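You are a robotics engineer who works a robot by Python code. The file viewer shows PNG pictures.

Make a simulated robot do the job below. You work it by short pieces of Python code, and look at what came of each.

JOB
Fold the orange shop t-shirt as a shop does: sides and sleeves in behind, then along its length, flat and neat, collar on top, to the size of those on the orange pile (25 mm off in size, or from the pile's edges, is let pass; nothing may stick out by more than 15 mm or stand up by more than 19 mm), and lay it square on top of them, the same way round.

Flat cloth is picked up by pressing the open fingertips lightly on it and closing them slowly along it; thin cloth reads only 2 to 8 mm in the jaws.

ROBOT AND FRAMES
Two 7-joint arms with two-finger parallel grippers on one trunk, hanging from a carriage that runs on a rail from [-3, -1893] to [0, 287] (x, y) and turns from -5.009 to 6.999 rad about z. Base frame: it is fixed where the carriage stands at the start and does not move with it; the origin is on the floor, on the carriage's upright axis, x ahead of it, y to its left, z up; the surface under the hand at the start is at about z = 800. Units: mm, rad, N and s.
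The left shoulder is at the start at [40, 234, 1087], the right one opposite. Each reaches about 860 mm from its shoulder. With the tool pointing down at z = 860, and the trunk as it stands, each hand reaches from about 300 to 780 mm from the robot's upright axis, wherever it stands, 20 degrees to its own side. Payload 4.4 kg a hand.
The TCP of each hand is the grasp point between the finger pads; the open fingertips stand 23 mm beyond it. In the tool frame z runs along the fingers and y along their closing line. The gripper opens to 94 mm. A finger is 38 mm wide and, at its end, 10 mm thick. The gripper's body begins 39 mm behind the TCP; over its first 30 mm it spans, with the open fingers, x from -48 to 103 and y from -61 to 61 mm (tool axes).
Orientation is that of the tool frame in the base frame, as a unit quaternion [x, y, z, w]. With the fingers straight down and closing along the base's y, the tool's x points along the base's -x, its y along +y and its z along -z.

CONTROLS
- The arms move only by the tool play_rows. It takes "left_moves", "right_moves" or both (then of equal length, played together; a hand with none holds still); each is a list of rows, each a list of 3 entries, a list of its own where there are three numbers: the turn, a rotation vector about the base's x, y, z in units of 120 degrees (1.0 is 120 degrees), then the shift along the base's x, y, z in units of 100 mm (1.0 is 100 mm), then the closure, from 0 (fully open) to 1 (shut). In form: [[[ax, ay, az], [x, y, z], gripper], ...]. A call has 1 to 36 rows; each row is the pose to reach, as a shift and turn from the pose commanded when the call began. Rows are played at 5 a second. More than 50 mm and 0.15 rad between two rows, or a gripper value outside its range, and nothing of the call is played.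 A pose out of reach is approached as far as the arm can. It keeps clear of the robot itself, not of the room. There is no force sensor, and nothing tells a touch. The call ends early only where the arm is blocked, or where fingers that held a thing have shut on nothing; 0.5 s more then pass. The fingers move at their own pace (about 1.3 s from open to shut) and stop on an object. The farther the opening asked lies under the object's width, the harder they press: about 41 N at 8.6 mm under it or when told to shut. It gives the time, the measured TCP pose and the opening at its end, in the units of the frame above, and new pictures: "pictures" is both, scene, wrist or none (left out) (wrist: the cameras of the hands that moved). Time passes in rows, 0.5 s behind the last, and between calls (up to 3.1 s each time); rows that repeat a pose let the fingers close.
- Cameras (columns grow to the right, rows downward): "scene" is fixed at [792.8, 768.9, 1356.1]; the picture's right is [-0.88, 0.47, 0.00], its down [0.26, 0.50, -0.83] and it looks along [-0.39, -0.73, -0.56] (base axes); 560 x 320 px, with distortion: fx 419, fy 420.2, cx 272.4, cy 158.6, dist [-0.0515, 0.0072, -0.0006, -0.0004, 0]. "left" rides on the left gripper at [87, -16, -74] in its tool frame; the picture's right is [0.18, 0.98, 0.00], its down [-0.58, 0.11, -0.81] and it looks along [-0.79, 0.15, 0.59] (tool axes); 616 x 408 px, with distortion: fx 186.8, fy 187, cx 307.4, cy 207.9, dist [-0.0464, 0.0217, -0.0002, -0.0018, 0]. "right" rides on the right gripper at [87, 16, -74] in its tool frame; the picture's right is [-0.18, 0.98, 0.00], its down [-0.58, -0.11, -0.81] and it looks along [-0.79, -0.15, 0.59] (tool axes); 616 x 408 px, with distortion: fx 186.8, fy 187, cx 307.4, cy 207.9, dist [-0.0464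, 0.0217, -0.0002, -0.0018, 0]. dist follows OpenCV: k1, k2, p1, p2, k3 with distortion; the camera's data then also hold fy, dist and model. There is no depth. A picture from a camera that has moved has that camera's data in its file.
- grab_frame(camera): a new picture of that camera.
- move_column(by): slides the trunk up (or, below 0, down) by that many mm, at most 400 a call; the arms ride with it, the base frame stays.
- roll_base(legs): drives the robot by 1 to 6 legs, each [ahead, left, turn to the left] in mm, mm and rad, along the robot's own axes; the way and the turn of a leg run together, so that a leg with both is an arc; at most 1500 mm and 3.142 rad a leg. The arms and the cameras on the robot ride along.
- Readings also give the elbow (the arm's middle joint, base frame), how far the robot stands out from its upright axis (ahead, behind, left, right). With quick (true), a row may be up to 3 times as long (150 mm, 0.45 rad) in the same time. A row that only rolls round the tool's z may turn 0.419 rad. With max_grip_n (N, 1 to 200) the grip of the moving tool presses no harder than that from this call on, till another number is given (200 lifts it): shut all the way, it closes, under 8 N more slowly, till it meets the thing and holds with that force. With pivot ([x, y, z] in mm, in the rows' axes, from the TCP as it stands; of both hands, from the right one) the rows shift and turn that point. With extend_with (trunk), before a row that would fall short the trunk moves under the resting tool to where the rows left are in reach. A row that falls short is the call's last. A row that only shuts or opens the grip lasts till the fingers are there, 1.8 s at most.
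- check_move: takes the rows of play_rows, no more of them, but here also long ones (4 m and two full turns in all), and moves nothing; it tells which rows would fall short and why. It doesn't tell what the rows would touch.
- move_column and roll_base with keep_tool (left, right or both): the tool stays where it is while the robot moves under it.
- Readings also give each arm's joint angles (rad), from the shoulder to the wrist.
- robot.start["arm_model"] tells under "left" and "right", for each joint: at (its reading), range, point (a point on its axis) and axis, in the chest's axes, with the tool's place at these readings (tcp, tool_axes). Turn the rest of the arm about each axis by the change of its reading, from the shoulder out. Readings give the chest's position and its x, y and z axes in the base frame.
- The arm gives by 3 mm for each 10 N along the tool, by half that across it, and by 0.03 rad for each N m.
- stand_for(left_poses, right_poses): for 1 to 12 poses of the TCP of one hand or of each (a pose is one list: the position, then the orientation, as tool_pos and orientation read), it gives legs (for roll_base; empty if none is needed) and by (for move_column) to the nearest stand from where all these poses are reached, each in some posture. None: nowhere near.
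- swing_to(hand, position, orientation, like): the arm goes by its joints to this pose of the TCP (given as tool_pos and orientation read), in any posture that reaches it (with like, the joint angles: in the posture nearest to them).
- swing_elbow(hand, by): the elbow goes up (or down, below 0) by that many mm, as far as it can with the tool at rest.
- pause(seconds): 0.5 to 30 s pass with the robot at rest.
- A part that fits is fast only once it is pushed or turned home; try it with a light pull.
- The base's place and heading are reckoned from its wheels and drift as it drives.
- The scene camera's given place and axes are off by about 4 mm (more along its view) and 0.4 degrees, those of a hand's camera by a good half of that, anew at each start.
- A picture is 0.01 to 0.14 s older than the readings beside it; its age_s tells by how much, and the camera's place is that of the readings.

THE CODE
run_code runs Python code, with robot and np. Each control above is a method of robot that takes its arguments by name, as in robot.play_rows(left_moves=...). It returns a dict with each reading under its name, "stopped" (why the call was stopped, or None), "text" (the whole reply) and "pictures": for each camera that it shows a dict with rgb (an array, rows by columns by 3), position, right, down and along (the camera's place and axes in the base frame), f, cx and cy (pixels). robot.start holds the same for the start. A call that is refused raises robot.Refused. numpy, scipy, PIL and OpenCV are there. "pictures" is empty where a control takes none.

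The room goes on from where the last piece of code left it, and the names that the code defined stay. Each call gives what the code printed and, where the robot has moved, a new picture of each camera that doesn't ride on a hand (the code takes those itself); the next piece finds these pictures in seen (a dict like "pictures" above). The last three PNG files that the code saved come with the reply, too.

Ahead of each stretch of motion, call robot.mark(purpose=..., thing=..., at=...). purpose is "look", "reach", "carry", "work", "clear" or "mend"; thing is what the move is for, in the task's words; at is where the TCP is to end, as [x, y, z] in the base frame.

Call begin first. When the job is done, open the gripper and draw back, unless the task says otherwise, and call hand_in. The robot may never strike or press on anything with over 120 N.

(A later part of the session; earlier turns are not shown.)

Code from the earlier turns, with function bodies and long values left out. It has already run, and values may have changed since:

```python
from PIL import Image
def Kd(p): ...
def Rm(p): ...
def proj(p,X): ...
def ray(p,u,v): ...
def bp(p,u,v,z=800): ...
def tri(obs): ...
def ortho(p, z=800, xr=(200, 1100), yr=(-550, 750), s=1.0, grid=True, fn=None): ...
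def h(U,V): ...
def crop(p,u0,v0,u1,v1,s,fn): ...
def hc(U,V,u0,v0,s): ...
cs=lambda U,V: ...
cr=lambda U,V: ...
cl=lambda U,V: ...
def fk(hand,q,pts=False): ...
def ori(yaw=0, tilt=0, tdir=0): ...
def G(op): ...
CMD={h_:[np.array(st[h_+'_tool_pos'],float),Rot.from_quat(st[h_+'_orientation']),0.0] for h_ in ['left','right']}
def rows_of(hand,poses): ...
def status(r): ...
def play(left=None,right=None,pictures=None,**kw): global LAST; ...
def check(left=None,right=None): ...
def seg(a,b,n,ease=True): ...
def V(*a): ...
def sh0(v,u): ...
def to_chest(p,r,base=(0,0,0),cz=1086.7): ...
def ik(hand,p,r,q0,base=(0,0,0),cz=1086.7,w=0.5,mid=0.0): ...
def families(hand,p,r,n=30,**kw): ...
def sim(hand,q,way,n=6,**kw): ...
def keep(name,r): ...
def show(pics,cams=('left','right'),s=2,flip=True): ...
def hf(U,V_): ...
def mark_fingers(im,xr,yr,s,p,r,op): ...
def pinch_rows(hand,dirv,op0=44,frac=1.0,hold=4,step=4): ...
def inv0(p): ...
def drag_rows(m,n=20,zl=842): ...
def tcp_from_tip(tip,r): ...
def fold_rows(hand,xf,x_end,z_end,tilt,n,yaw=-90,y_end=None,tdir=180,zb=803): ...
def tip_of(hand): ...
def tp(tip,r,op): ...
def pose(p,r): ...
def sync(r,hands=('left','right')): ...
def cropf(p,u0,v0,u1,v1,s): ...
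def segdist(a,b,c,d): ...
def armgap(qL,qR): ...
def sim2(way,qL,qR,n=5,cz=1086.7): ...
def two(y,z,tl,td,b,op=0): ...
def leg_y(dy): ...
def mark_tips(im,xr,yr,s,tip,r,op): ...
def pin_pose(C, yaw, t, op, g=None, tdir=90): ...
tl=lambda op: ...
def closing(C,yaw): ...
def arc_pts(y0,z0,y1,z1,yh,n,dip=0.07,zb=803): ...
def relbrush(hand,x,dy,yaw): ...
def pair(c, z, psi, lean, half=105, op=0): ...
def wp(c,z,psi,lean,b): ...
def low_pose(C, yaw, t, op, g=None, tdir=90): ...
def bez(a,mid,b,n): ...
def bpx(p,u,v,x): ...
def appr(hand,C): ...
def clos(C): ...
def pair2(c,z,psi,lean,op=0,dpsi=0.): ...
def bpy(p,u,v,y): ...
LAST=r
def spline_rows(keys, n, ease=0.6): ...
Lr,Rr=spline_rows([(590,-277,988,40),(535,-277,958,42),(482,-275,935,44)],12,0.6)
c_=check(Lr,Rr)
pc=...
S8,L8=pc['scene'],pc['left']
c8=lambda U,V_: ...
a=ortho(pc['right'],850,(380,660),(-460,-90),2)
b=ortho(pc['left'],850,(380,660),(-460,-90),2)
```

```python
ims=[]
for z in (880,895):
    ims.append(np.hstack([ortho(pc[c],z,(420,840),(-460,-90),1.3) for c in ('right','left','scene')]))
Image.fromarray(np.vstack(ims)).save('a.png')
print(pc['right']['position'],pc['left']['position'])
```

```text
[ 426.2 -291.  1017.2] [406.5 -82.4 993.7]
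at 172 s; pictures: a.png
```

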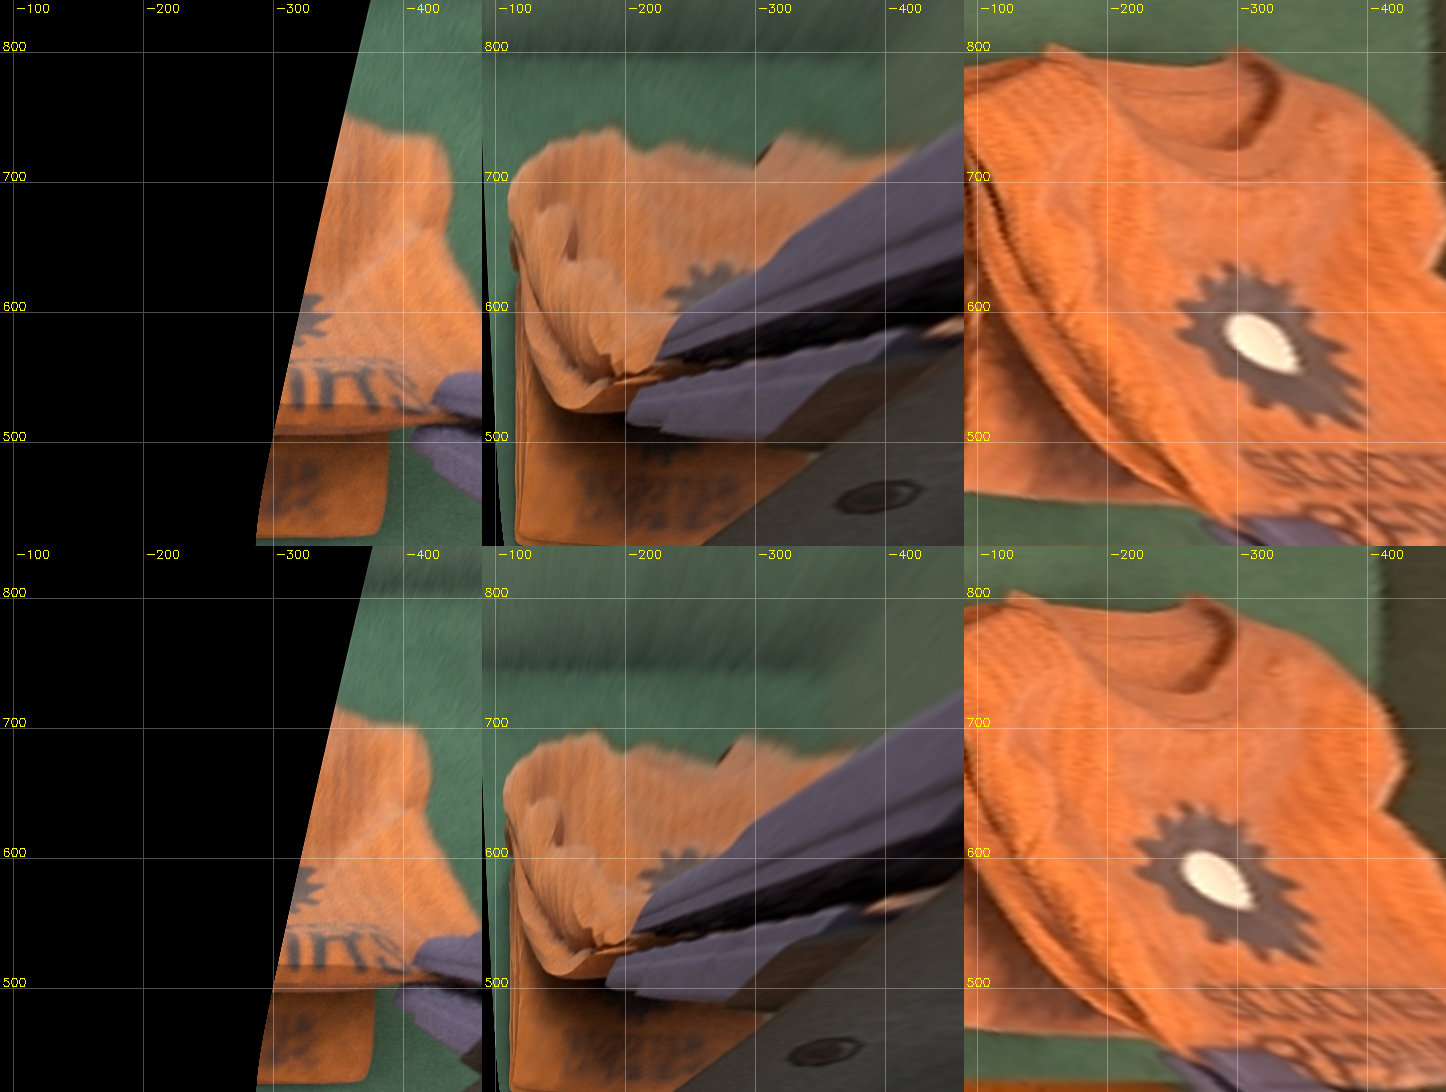

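```python
Lr,Rr=spline_rows([(482,-275,935,44),(462,-276,934,45),(454,-276,925,45),(451,-275,895,45)],12,0.6)
for i in range(12):
    s=min(1,(i+1)/6); Lr[i]=(Lr[i][0]+[1.5*s,0,0],Lr[i][1],1.0); Rr[i]=(Rr[i][0]+[-1.5*s,0,0],Rr[i][1],1.0)
c_=check(Lr,Rr)
if 'every row' in c_['text']:
    r=play(Lr,Rr,pictures='both'); pc=keep('lay4',r); show(pc); crop(pc['scene'],50,30,270,170,6,'c1.png')
```

```text
every row is in reach
wall 99.6
t 174.9 stopped None base [-2.1, -267.2, 0.006] chest [-0.3, -267.4, 1087.1]
  left [ 438.5 -170.8  911.8] err [-0.1 -0.7  0.5] [ 0.1  0.3 -0. ] open 5.0 q [1.937, 0.452, -2.175, 2.379, 0.719, -1.358, 0.55] elb [370.0, 109.0, 1195.0]
  right [ 431.3 -379.8  911.7] err [ 0.4 -0.7  0.4] [-0.1 -0.3  0. ] open 5.8 q [1.822, 0.55, -2.066, 2.421, -2.45, 1.491, 0.485] elb [368.0, -673.0, 1156.0]
at 176 s; pictures: scene, v_left.png, v_right.png, c1.png
```

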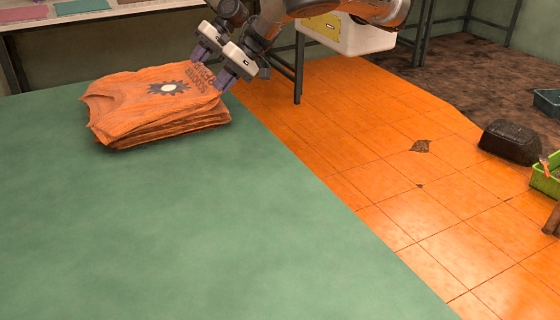

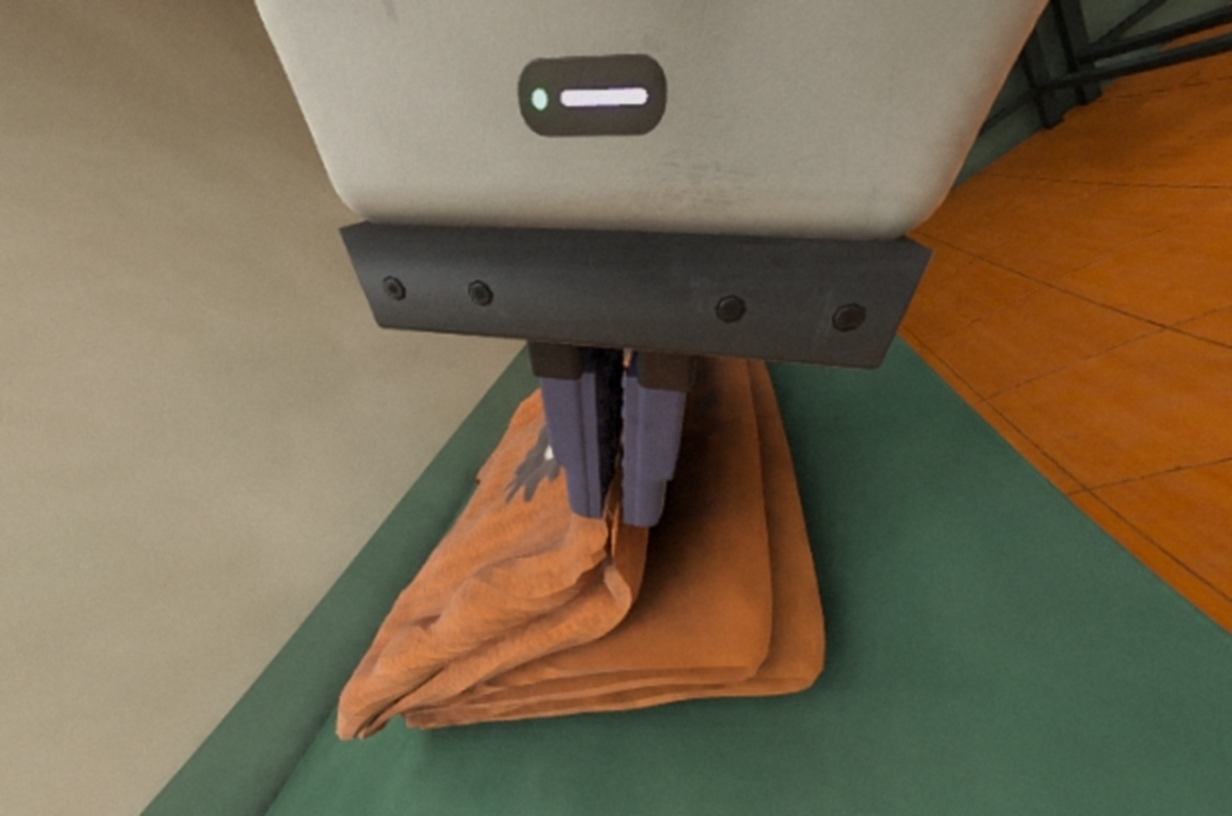

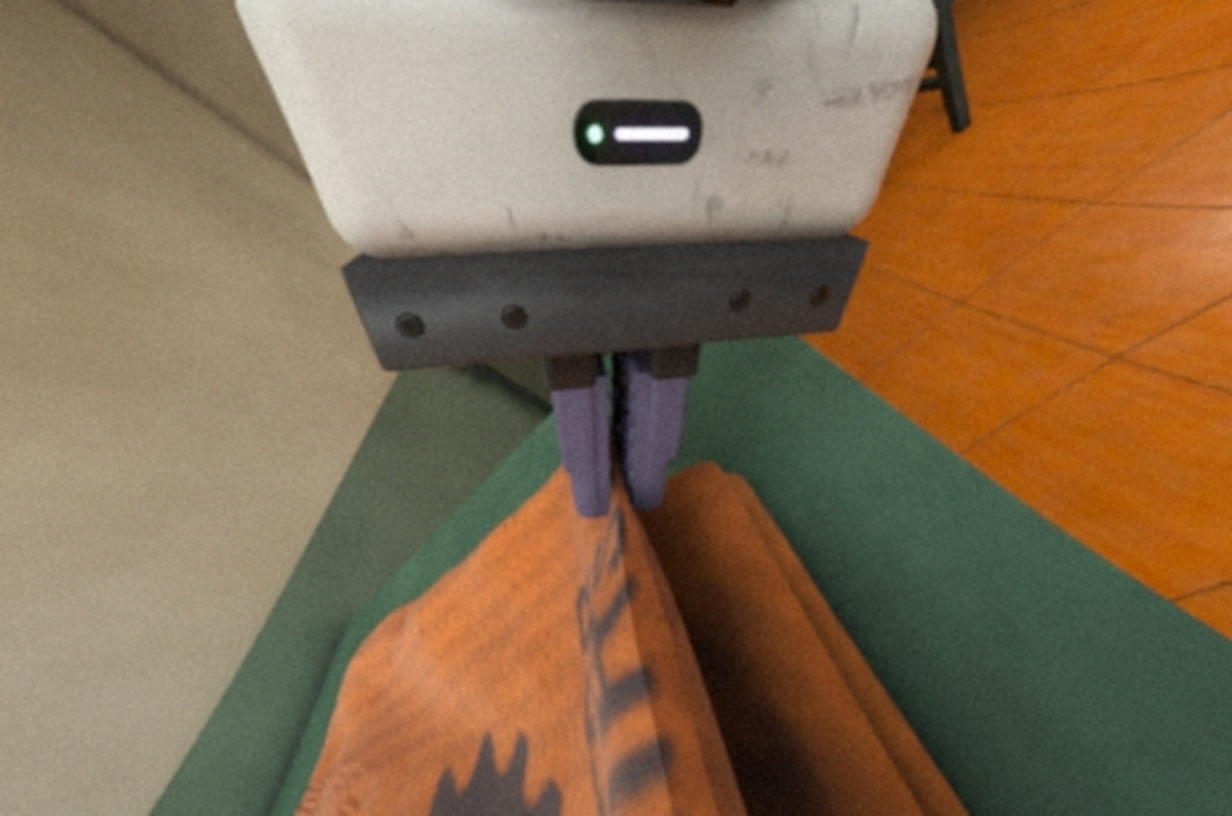

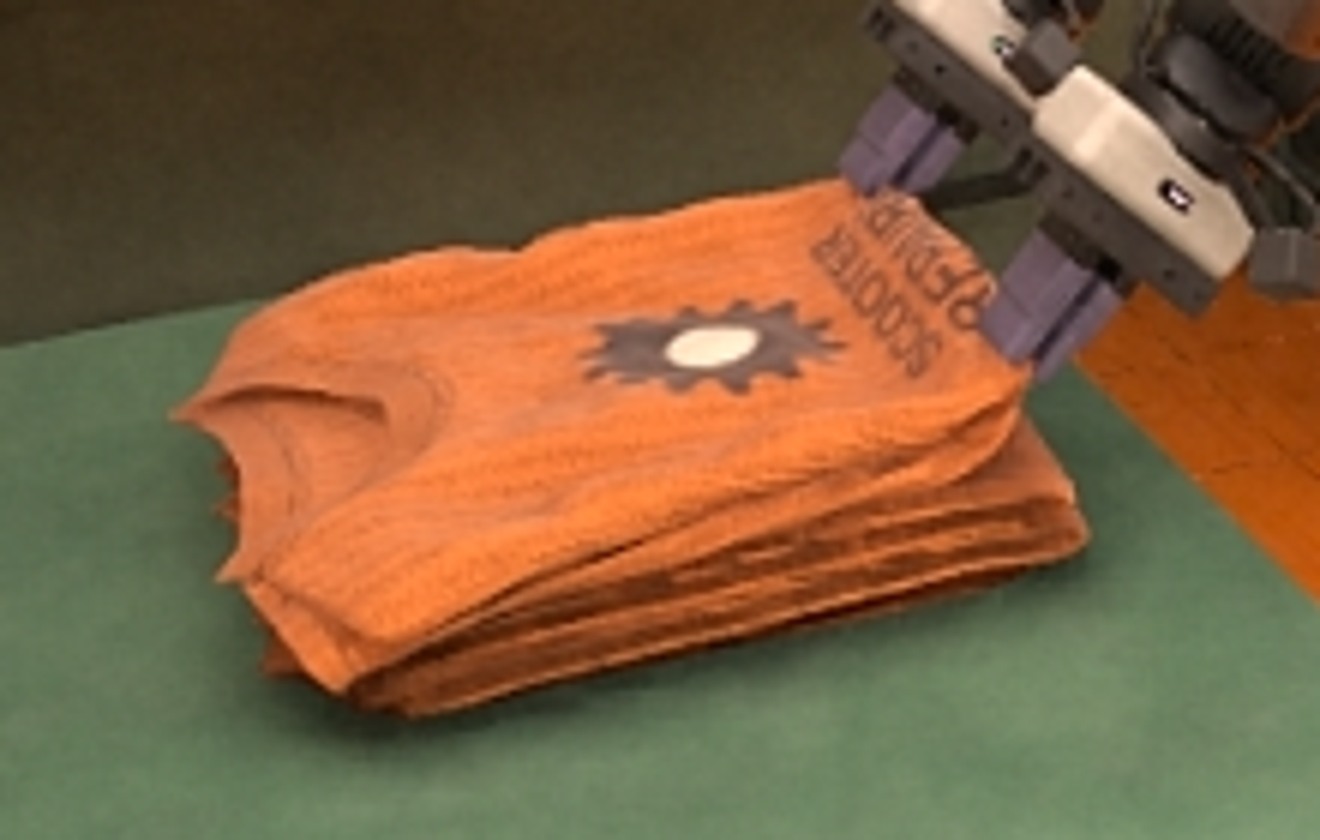

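```python
S8,L8=pc['scene'],pc['left']
c8=lambda U,V_:(S8,*hc(U,V_,50,30,6))
for k,o in dict(sh=[c8(385,640),(L8,*hf(340,738))],hem=[c8(342,695),(L8,*hf(362,739))],pile2corner=[c8(412,716),(L8,*hf(420,729))],pkR=[c8(168,416),(L8,*hf(476,480))],gear=[c8(711,346),(L8,*hf(549,452))]).items():
    X,e=tri(o); print(k,X.round(1),e)
for z in (865,880): print(z,bp(*c8(217,580),z).round(),bp(*c8(168,416),z).round())
ims=[]
for z in (875,892):
    ims.append(np.hstack([ortho(pc[c],z,(400,820),(-460,-90),1.3) for c in ('right','left','scene')]))
Image.fromarray(np.vstack(ims)).save('a.png')
Image.fromarray(cropf(L8,160,220,340,380,7)).save('c2.png')
```

```text
sh [ 733.2 -119.   862.8] [array([0.7, 1.4]), array([1.2, 2.5])]
hem [ 753.1 -123.5  842.6] [array([0.5, 0.9]), array([0.8, 1.6])]
pile2corner [ 728.6 -136.1  817.1] [array([0.8, 1.4]), array([1.4, 2.5])]
pkR [ 785.1 -369.4  863.1] [array([0.1, 0.5]), array([0.3, 0.4])]
gear [ 560.6 -267.2  884. ] [array([0.5, 2.2]), array([2.2, 3.5])]
865 [ 785. -201.  865.] [ 785. -368.  865.]
880 [ 785. -171.  880.] [ 785. -333.  880.]
at 176 s; pictures: a.png, c2.png
```

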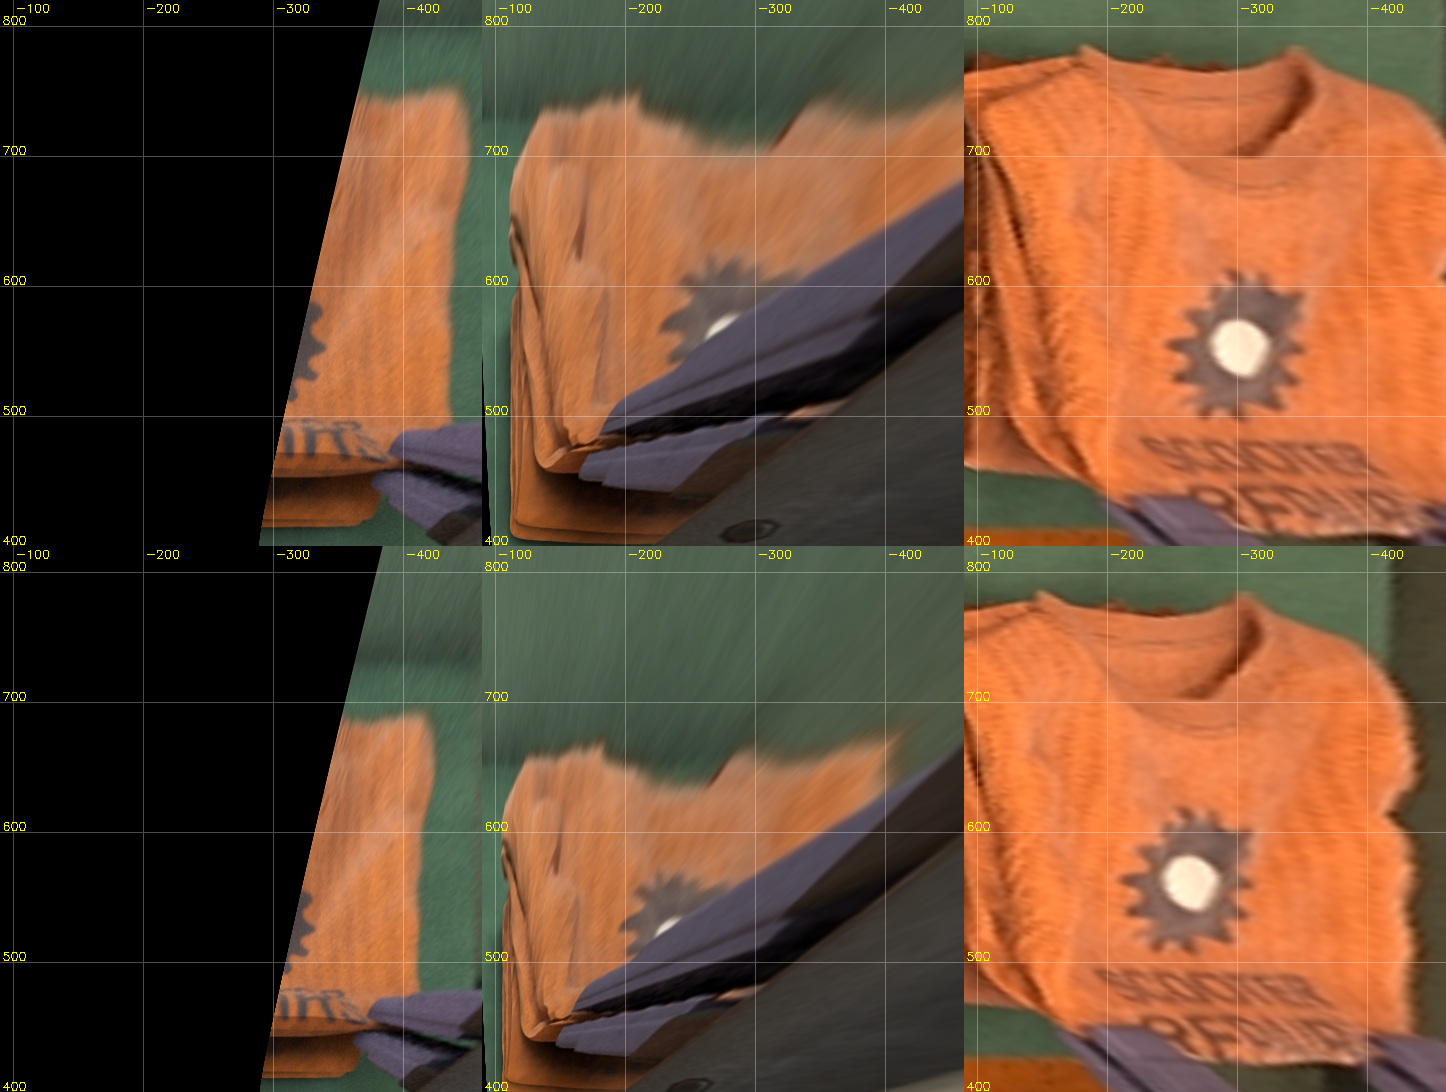

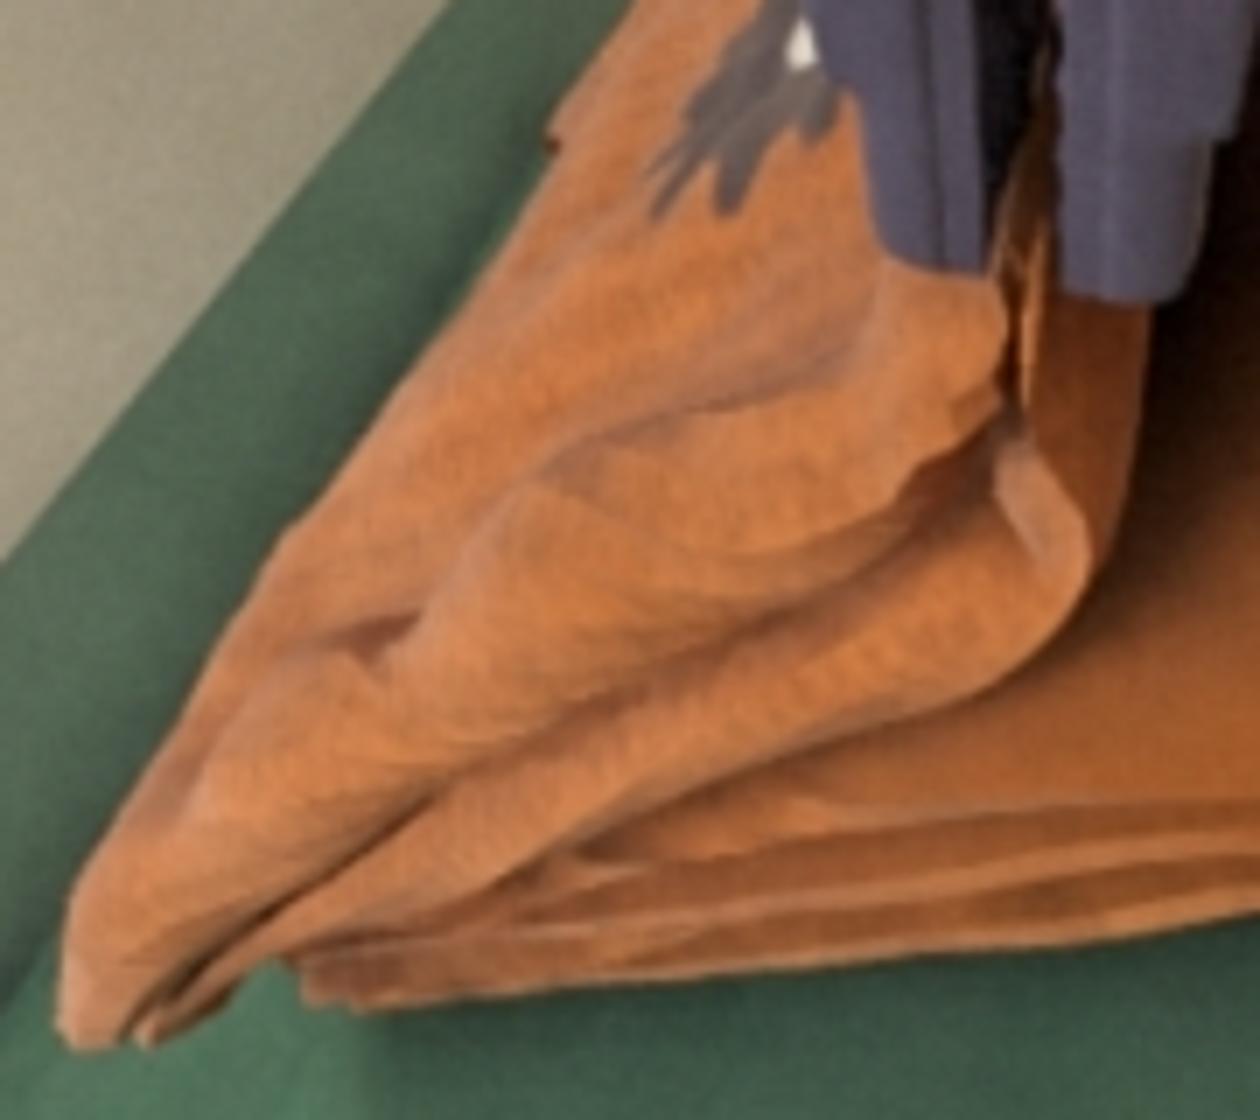

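```python
robot.mark(purpose='clear',thing='orange t-shirt',at=[520.,-372.,1090.])
def rel(hand):
    t0=tip_of(hand); q=CMD[hand][1]
    a=seg(CMD[hand],tp(t0+[-3,0,-13],q,0),3,False)
    b=seg(a[-1],tp(t0+[-7,0,-12],q,32),4,False); a+=[(p,r_,min(g,G(16))) for p,r_,g in b]
    a+=[a[-1]]
    a+=seg(a[-1],tp(t0+[-30,0,20],ori(-91.2,32,0),40),4,False)
    a+=seg(a[-1],tp(t0+[-20,0,75],ori(-91.2,15,0),40),4,False)
    return a
Lr=rel('left');Rr=rel('right')
Lr+=seg(Lr[-1],tp(V(560,-190,1060),ori(-91.2),40),8); Rr+=seg(Rr[-1],tp(V(560,-400,1060),ori(-91.2),40),8)
c_=check(Lr,Rr)
if 'every row' in c_['text']:
    r=play(Lr,Rr,pictures='both'); pc=keep('rel4',r); show(pc); crop(pc['scene'],50,30,270,170,6,'c1.png')
```

```text
every row is in reach
wall 74.6
t 181.0 stopped None base [-2.1, -267.2, 0.006] chest [-0.3, -267.4, 1088.4]
  left [ 559.5 -191.2 1083.2] err [-0.5 -1.2  0.2] [-0.2  0.  -0.1] open 40.3 q [2.058, 0.354, -1.874, 1.45, 2.039, -1.513, -0.585] elb [363.0, 70.0, 1249.0]
  right [ 560.  -400.4 1083.9] err [ 0.  -0.4  0.9] [-0.2 -0.1  0.1] open 40.8 q [1.988, 0.504, -1.759, 1.517, -1.213, 1.613, -0.564] elb [357.0, -655.0, 1222.0]
at 181 s; pictures: scene, v_left.png, v_right.png, c1.png
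```

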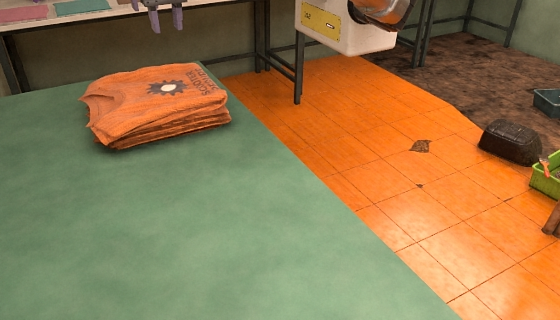

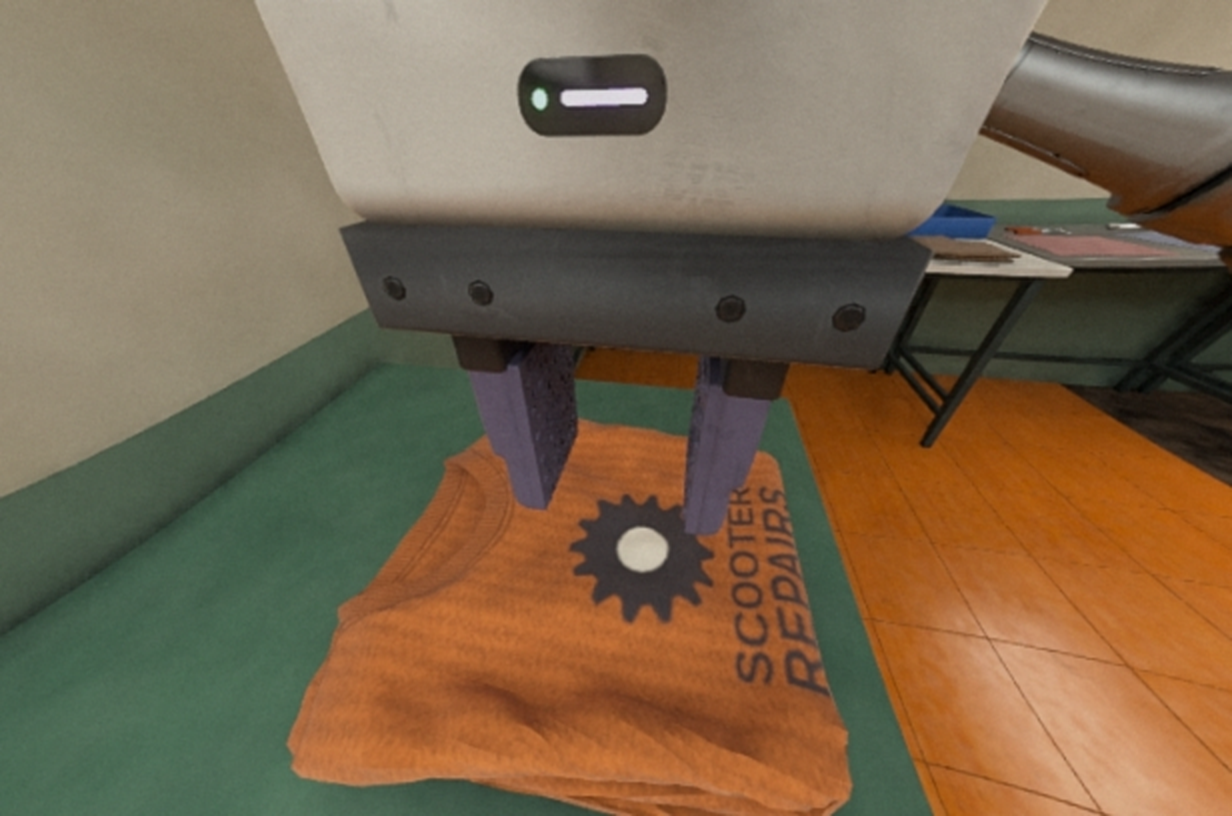

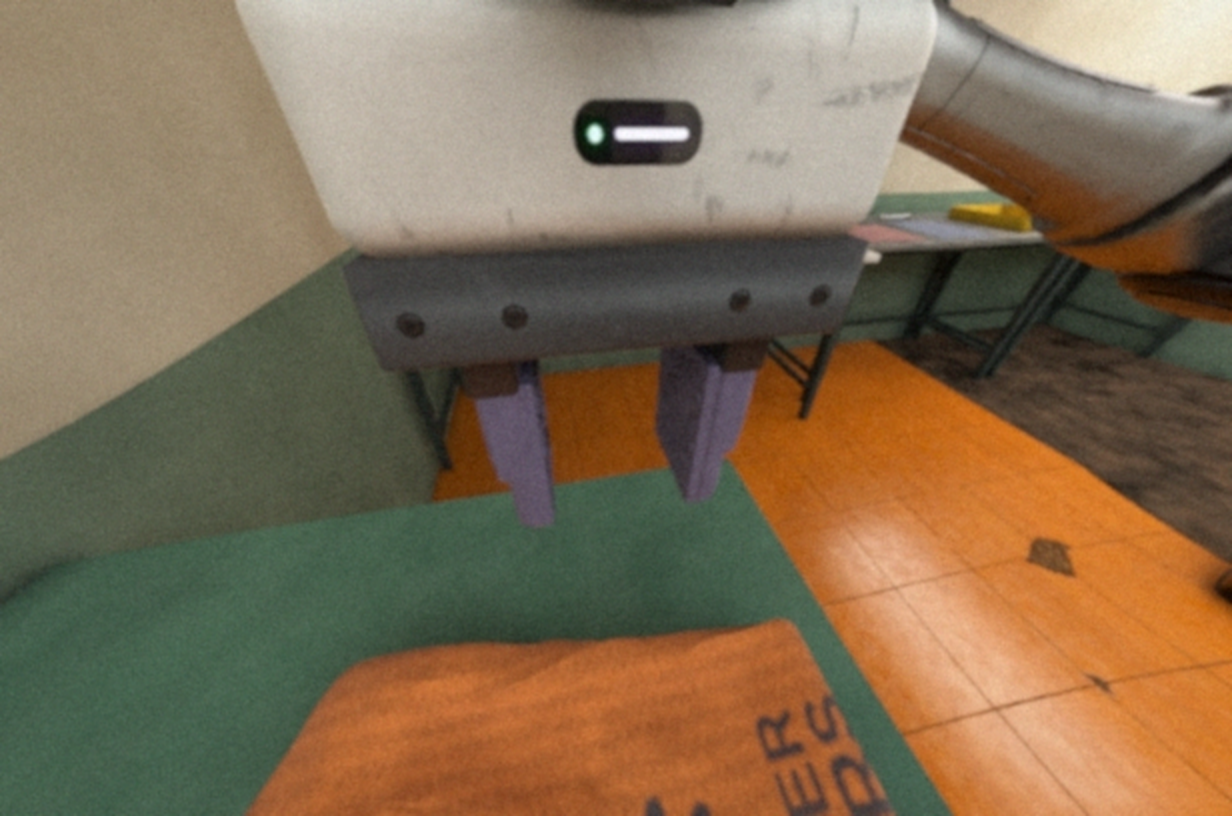

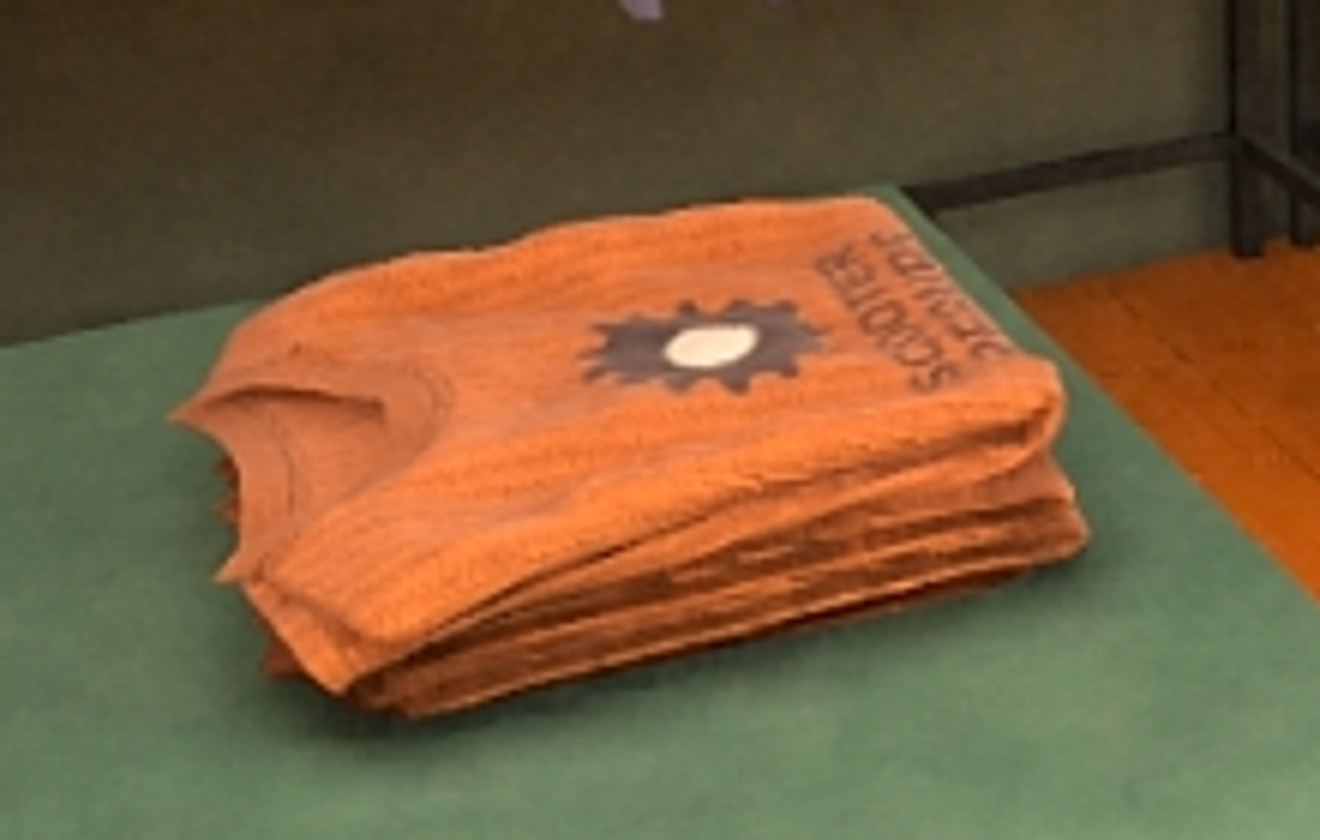

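```python
S9,L9,R9=pc['scene'],pc['left'],pc['right']
a=ortho(L9,882,(400,820),(-460,-80),2); b=ortho(R9,882,(400,820),(-460,-80),2)
Image.fromarray(np.hstack([a,b])).save('a.png')
Image.fromarray(cropf(L9,130,195,440,408,5)).save('c2.png')
c9=lambda U,V_:(S9,*hc(U,V_,50,30,6))
for k,o in dict(sh=[c9(385,640),(L9,*hf(297,775))],hem=[c9(342,695),(L9,*hf(287,744))],pkL=[c9(217,580),(L9,*hf(338,609))],pkR=[c9(168,416),(L9,*hf(444,461))],gear=[c9(711,346),(L9,*hf(643,549))],neck=[c9(455,395),(L9,*hf(510,520))],noseL=[c9(1060,372),(L9,*hf(847,735))],noseR=[(R9,*hf(790,622)),(L9,*hf(775,457))]).items():
    X,e=tri(o); print(k,X.round(1),e)
print(L9['position'],R9['position'])
```

```text
sh [ 731.7 -117.4  865.4] [array([1.2, 0.5]), array([1.6, 1.9])]
hem [ 755.8 -126.6  845.6] [array([-1.2, -0.5]), array([-1.5, -1.8])]
pkL [ 782.1 -200.4  861.8] [array([1.7, 1. ]), array([1.8, 2.2])]
pkR [ 782.2 -360.8  863.7] [array([1.6, 1.3]), array([1.3, 1.9])]
gear [ 554.5 -276.   884.9] [array([1.7, 0.2]), array([2.5, 1.5])]
neck [ 669.1 -285.4  882.5] [array([0.7, 0.4]), array([0.8, 0.8])]
noseL [ 429.1 -177.6  886.8] [array([ 0.8, -0.3]), array([2.4, 0.7])]
noseR [ 428.9 -403.6  877.4] [array([-2.8,  1.6]), array([ 2.2, -0.7])]
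[ 544.8 -103.6 1157.5] [ 577.8 -312.9 1158.2]
at 181 s; pictures: a.png, c2.png
```

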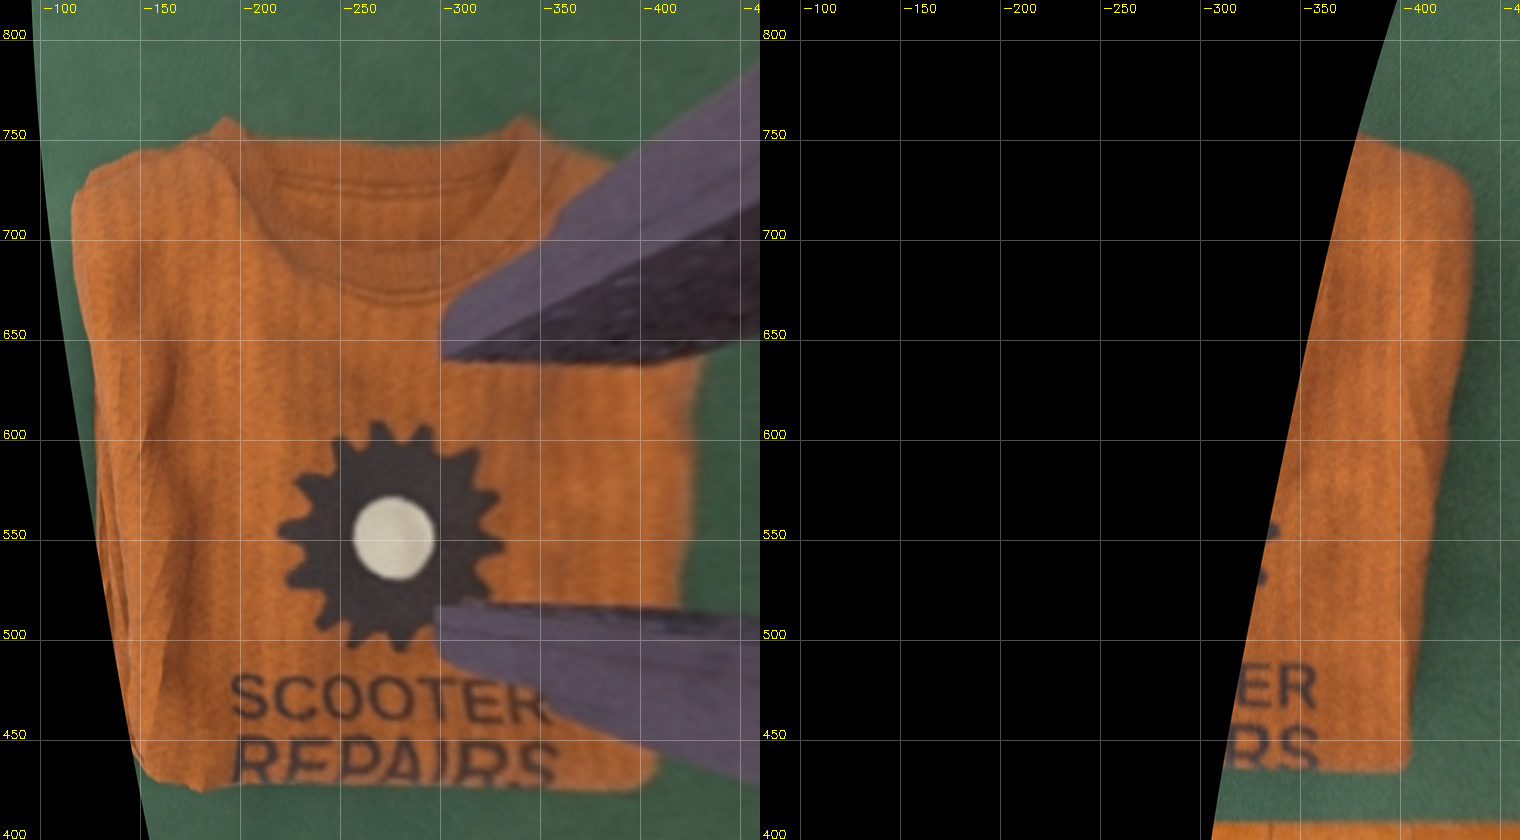

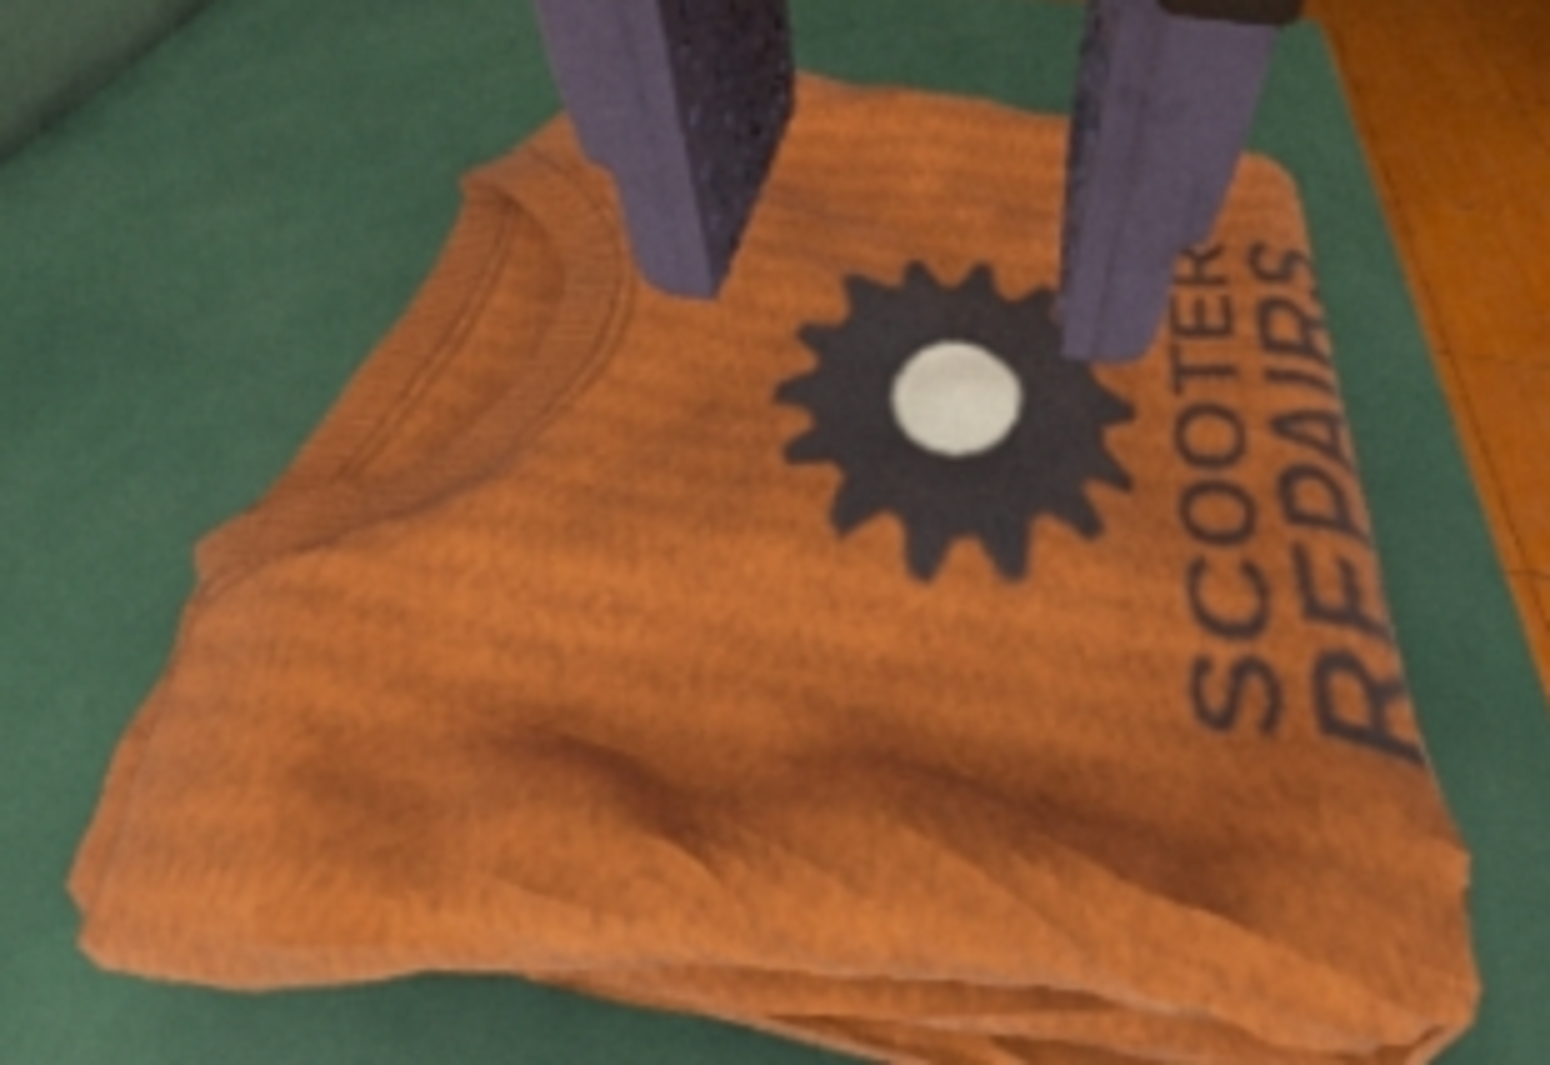

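```python
for x_,(U,V_) in dict(far=(400,652),mid=(600,640),near=(770,622)).items(): print('right edge',x_,[bp(R9,*hf(U,V_),z).round() for z in (870,885)])
for x_,(U,V_) in dict(far=(350,784),mid=(600,787),near=(800,806)).items(): print('left edge',x_,[bp(L9,*hf(U,V_),z).round() for z in (865,885)])
qLn=np.array(LAST['left_joint angles']); qRn=np.array(LAST['right_joint angles'])
def wp2(c,z,psi,lean,b): return (*pair2(c,z,psi,lean),b)
b0=(0,-267,0.006)
for by,hd in ((60,12),(40,15),(80,10)):
    H=np.radians(hd); b1=(0,-267,H); b2=(0,by,H); print(by,hd)
    way=[(tuple(CMD['left']),tuple(CMD['right']),b0),wp2((430,-276),890,89,-40,b0),wp2((442,-276),866,89,-40,b0),wp2((560,-276),1120,89,-15,b0),wp2((560,-276),1235,100,0,b0),
         wp2((560,-300),1240,180-hd,15,b0),wp2((555,-183),1240,180,15,b1),wp2((515,-267-130),1240,180,20,b1),wp2((515,by-130),1240,180,20,b2),wp2((515,-60),1130,180,20,b2),wp2((515,120),960,180,15,b2),wp2((515,250),850,180,5,b2)]
    sim2(way,qLn,qRn,n=4)
```

```text
right edge far [array([ 704., -441.,  870.]), array([ 697., -435.,  885.])]
right edge mid [array([ 567., -422.,  870.]), array([ 568., -416.,  885.])]
right edge near [array([ 445., -408.,  870.]), array([ 451., -403.,  885.])]
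left edge far [array([ 697., -117.,  865.]), array([ 686., -116.,  885.])]
left edge mid [array([ 559., -138.,  865.]), array([ 558., -136.,  885.])]
left edge near [array([ 452., -149.,  865.]), array([ 459., -146.,  885.])]
60 12
L [ 1.8   0.51 -2.01  2.41  0.79 -1.46  0.45] R [ 1.73  0.6  -1.95  2.45 -2.37  1.54  0.41] gap 209 err 0.0
L [ 1.71  0.53 -2.    2.36  0.72 -1.46  0.4 ] R [ 1.68  0.6  -1.98  2.4  -2.44  1.51  0.39] gap 209 err 0.0
L [ 2.02  0.46 -1.61  1.58  1.74 -1.61 -0.47] R [ 2.03  0.52 -1.62  1.62 -1.4   1.62 -0.45] gap 209 err 0.0
L [ 2.2   0.3  -1.65  1.16  2.09 -1.9  -0.47] R [ 2.18  0.28 -1.68  1.01 -1.1   1.92 -0.96] gap 208 err 0.0
L [ 2.3   0.28 -1.68  1.39  2.4  -1.58  0.95] R [ 2.14 -0.25 -2.48  0.18 -0.72  1.99 -2.65] gap 85 err 37.0
L [ 2.23  0.29 -1.57  1.4   2.32 -1.63  1.01] R [ 2.14 -0.26 -2.47  0.18 -0.72  1.98 -2.65] gap 85 err 38.2
L [ 2.23 -0.13 -1.43  1.2   2.29 -1.49  1.26] R [ 2.42  0.28 -2.34  1.01 -0.96  1.91 -2.54] gap 80 err 15.1
L [ 2.19 -0.14 -1.37  1.2   2.23 -1.52  1.29] R [ 2.38  0.32 -2.2   1.01 -1.06  1.96 -2.5 ] gap 105 err 0.0
L [ 2.03 -0.06 -1.45  1.49  2.08 -1.34  1.39] R [ 2.26  0.43 -2.15  1.29 -1.14  1.8  -2.29] gap 120 err 0.0
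L [ 1.78  0.38 -1.66  1.96  1.81 -1.23  1.35] R [ 1.9   0.12 -2.04  1.12 -1.2   1.58 -2.05] gap 157 err 0.0
L [ 1.65  0.61 -1.83  2.03  1.57 -1.27  1.2 ] R [ 1.6  -0.19 -1.92  0.64 -1.32  1.46 -2.13] gap 167 err 0.0
40 15
L [ 1.8   0.51 -2.01  2.41  0.79 -1.46  0.45] R [ 1.73  0.6  -1.95  2.45 -2.37  1.54  0.41] gap 209 err 0.0
L [ 1.71  0.53 -2.    2.36  0.72 -1.46  0.4 ] R [ 1.68  0.6  -1.98  2.4  -2.44  1.51  0.39] gap 209 err 0.0
L [ 2.02  0.46 -1.61  1.58  1.74 -1.61 -0.47] R [ 2.03  0.52 -1.62  1.62 -1.4   1.62 -0.45] gap 209 err 0.0
L [ 2.2   0.3  -1.65  1.16  2.09 -1.9  -0.47] R [ 2.18  0.28 -1.68  1.01 -1.1   1.92 -0.96] gap 208 err 0.0
L [ 2.29  0.29 -1.67  1.39  2.4  -1.59  0.89] R [ 2.14 -0.25 -2.55  0.19 -0.65  1.99 -2.61] gap 95 err 36.5
L [ 2.22  0.23 -1.56  1.35  2.33 -1.63  0.97] R [ 2.15 -0.21 -2.55  0.22 -0.67  1.99 -2.64] gap 88 err 32.8
L [ 2.23 -0.18 -1.41  1.15  2.29 -1.5   1.22] R [ 2.46  0.36 -2.35  1.08 -0.98  1.91 -2.5 ] gap 87 err 8.0
L [ 2.2  -0.19 -1.37  1.15  2.24 -1.53  1.25] R [ 2.41  0.4  -2.22  1.08 -1.07  1.97 -2.46] gap 112 err 0.0
L [ 2.02 -0.06 -1.45  1.5   2.09 -1.35  1.35] R [ 2.27  0.46 -2.16  1.32 -1.13  1.81 -2.24] gap 127 err 0.0
L [ 1.78  0.37 -1.66  1.94  1.82 -1.24  1.28] R [ 1.9   0.14 -2.05  1.13 -1.19  1.59 -2.02] gap 164 err 0.0
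L [ 1.65  0.6  -1.82  1.99  1.58 -1.28  1.12] R [ 1.6  -0.17 -1.92  0.63 -1.31  1.46 -2.11] gap 170 err 0.0
80 10
L [ 1.8   0.51 -2.01  2.41  0.79 -1.46  0.45] R [ 1.73  0.6  -1.95  2.45 -2.37  1.54  0.41] gap 209 err 0.0
L [ 1.71  0.53 -2.    2.36  0.72 -1.46  0.4 ] R [ 1.68  0.6  -1.98  2.4  -2.44  1.51  0.39] gap 209 err 0.0
L [ 2.02  0.46 -1.61  1.58  1.74 -1.61 -0.47] R [ 2.03  0.52 -1.62  1.62 -1.4   1.62 -0.45] gap 209 err 0.0
L [ 2.2   0.3  -1.65  1.16  2.09 -1.9  -0.47] R [ 2.18  0.28 -1.68  1.01 -1.1   1.92 -0.96] gap 208 err 0.0
L [ 2.3   0.28 -1.68  1.4   2.4  -1.57  0.99] R [ 2.13 -0.25 -2.38  0.18 -0.82  1.99 -2.67] gap 80 err 37.3
L [ 2.23  0.33 -1.57  1.43  2.32 -1.63  1.04] R [ 2.13 -0.28 -2.3   0.18 -0.88  1.97 -2.64] gap 81 err 44.1
L [ 2.23 -0.09 -1.43  1.23  2.28 -1.49  1.29] R [ 2.42  0.22 -2.38  0.96 -0.91  1.88 -2.59] gap 75 err 20.2
L [ 2.19 -0.1  -1.38  1.23  2.22 -1.52  1.32] R [ 2.36  0.27 -2.21  0.96 -1.05  1.96 -2.54] gap 98 err 0.0
L [ 2.03 -0.07 -1.46  1.47  2.07 -1.34  1.42] R [ 2.26  0.42 -2.15  1.28 -1.15  1.79 -2.33] gap 114 err 0.0
L [ 1.79  0.37 -1.67  1.97  1.8  -1.22  1.4 ] R [ 1.9   0.12 -2.04  1.13 -1.21  1.58 -2.08] gap 152 err 0.0
L [ 1.66  0.61 -1.83  2.05  1.56 -1.27  1.26] R [ 1.6  -0.17 -1.92  0.7  -1.32  1.45 -2.13] gap 167 err 0.0
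at 181 s; pictures: none, as the robot has not moved
```

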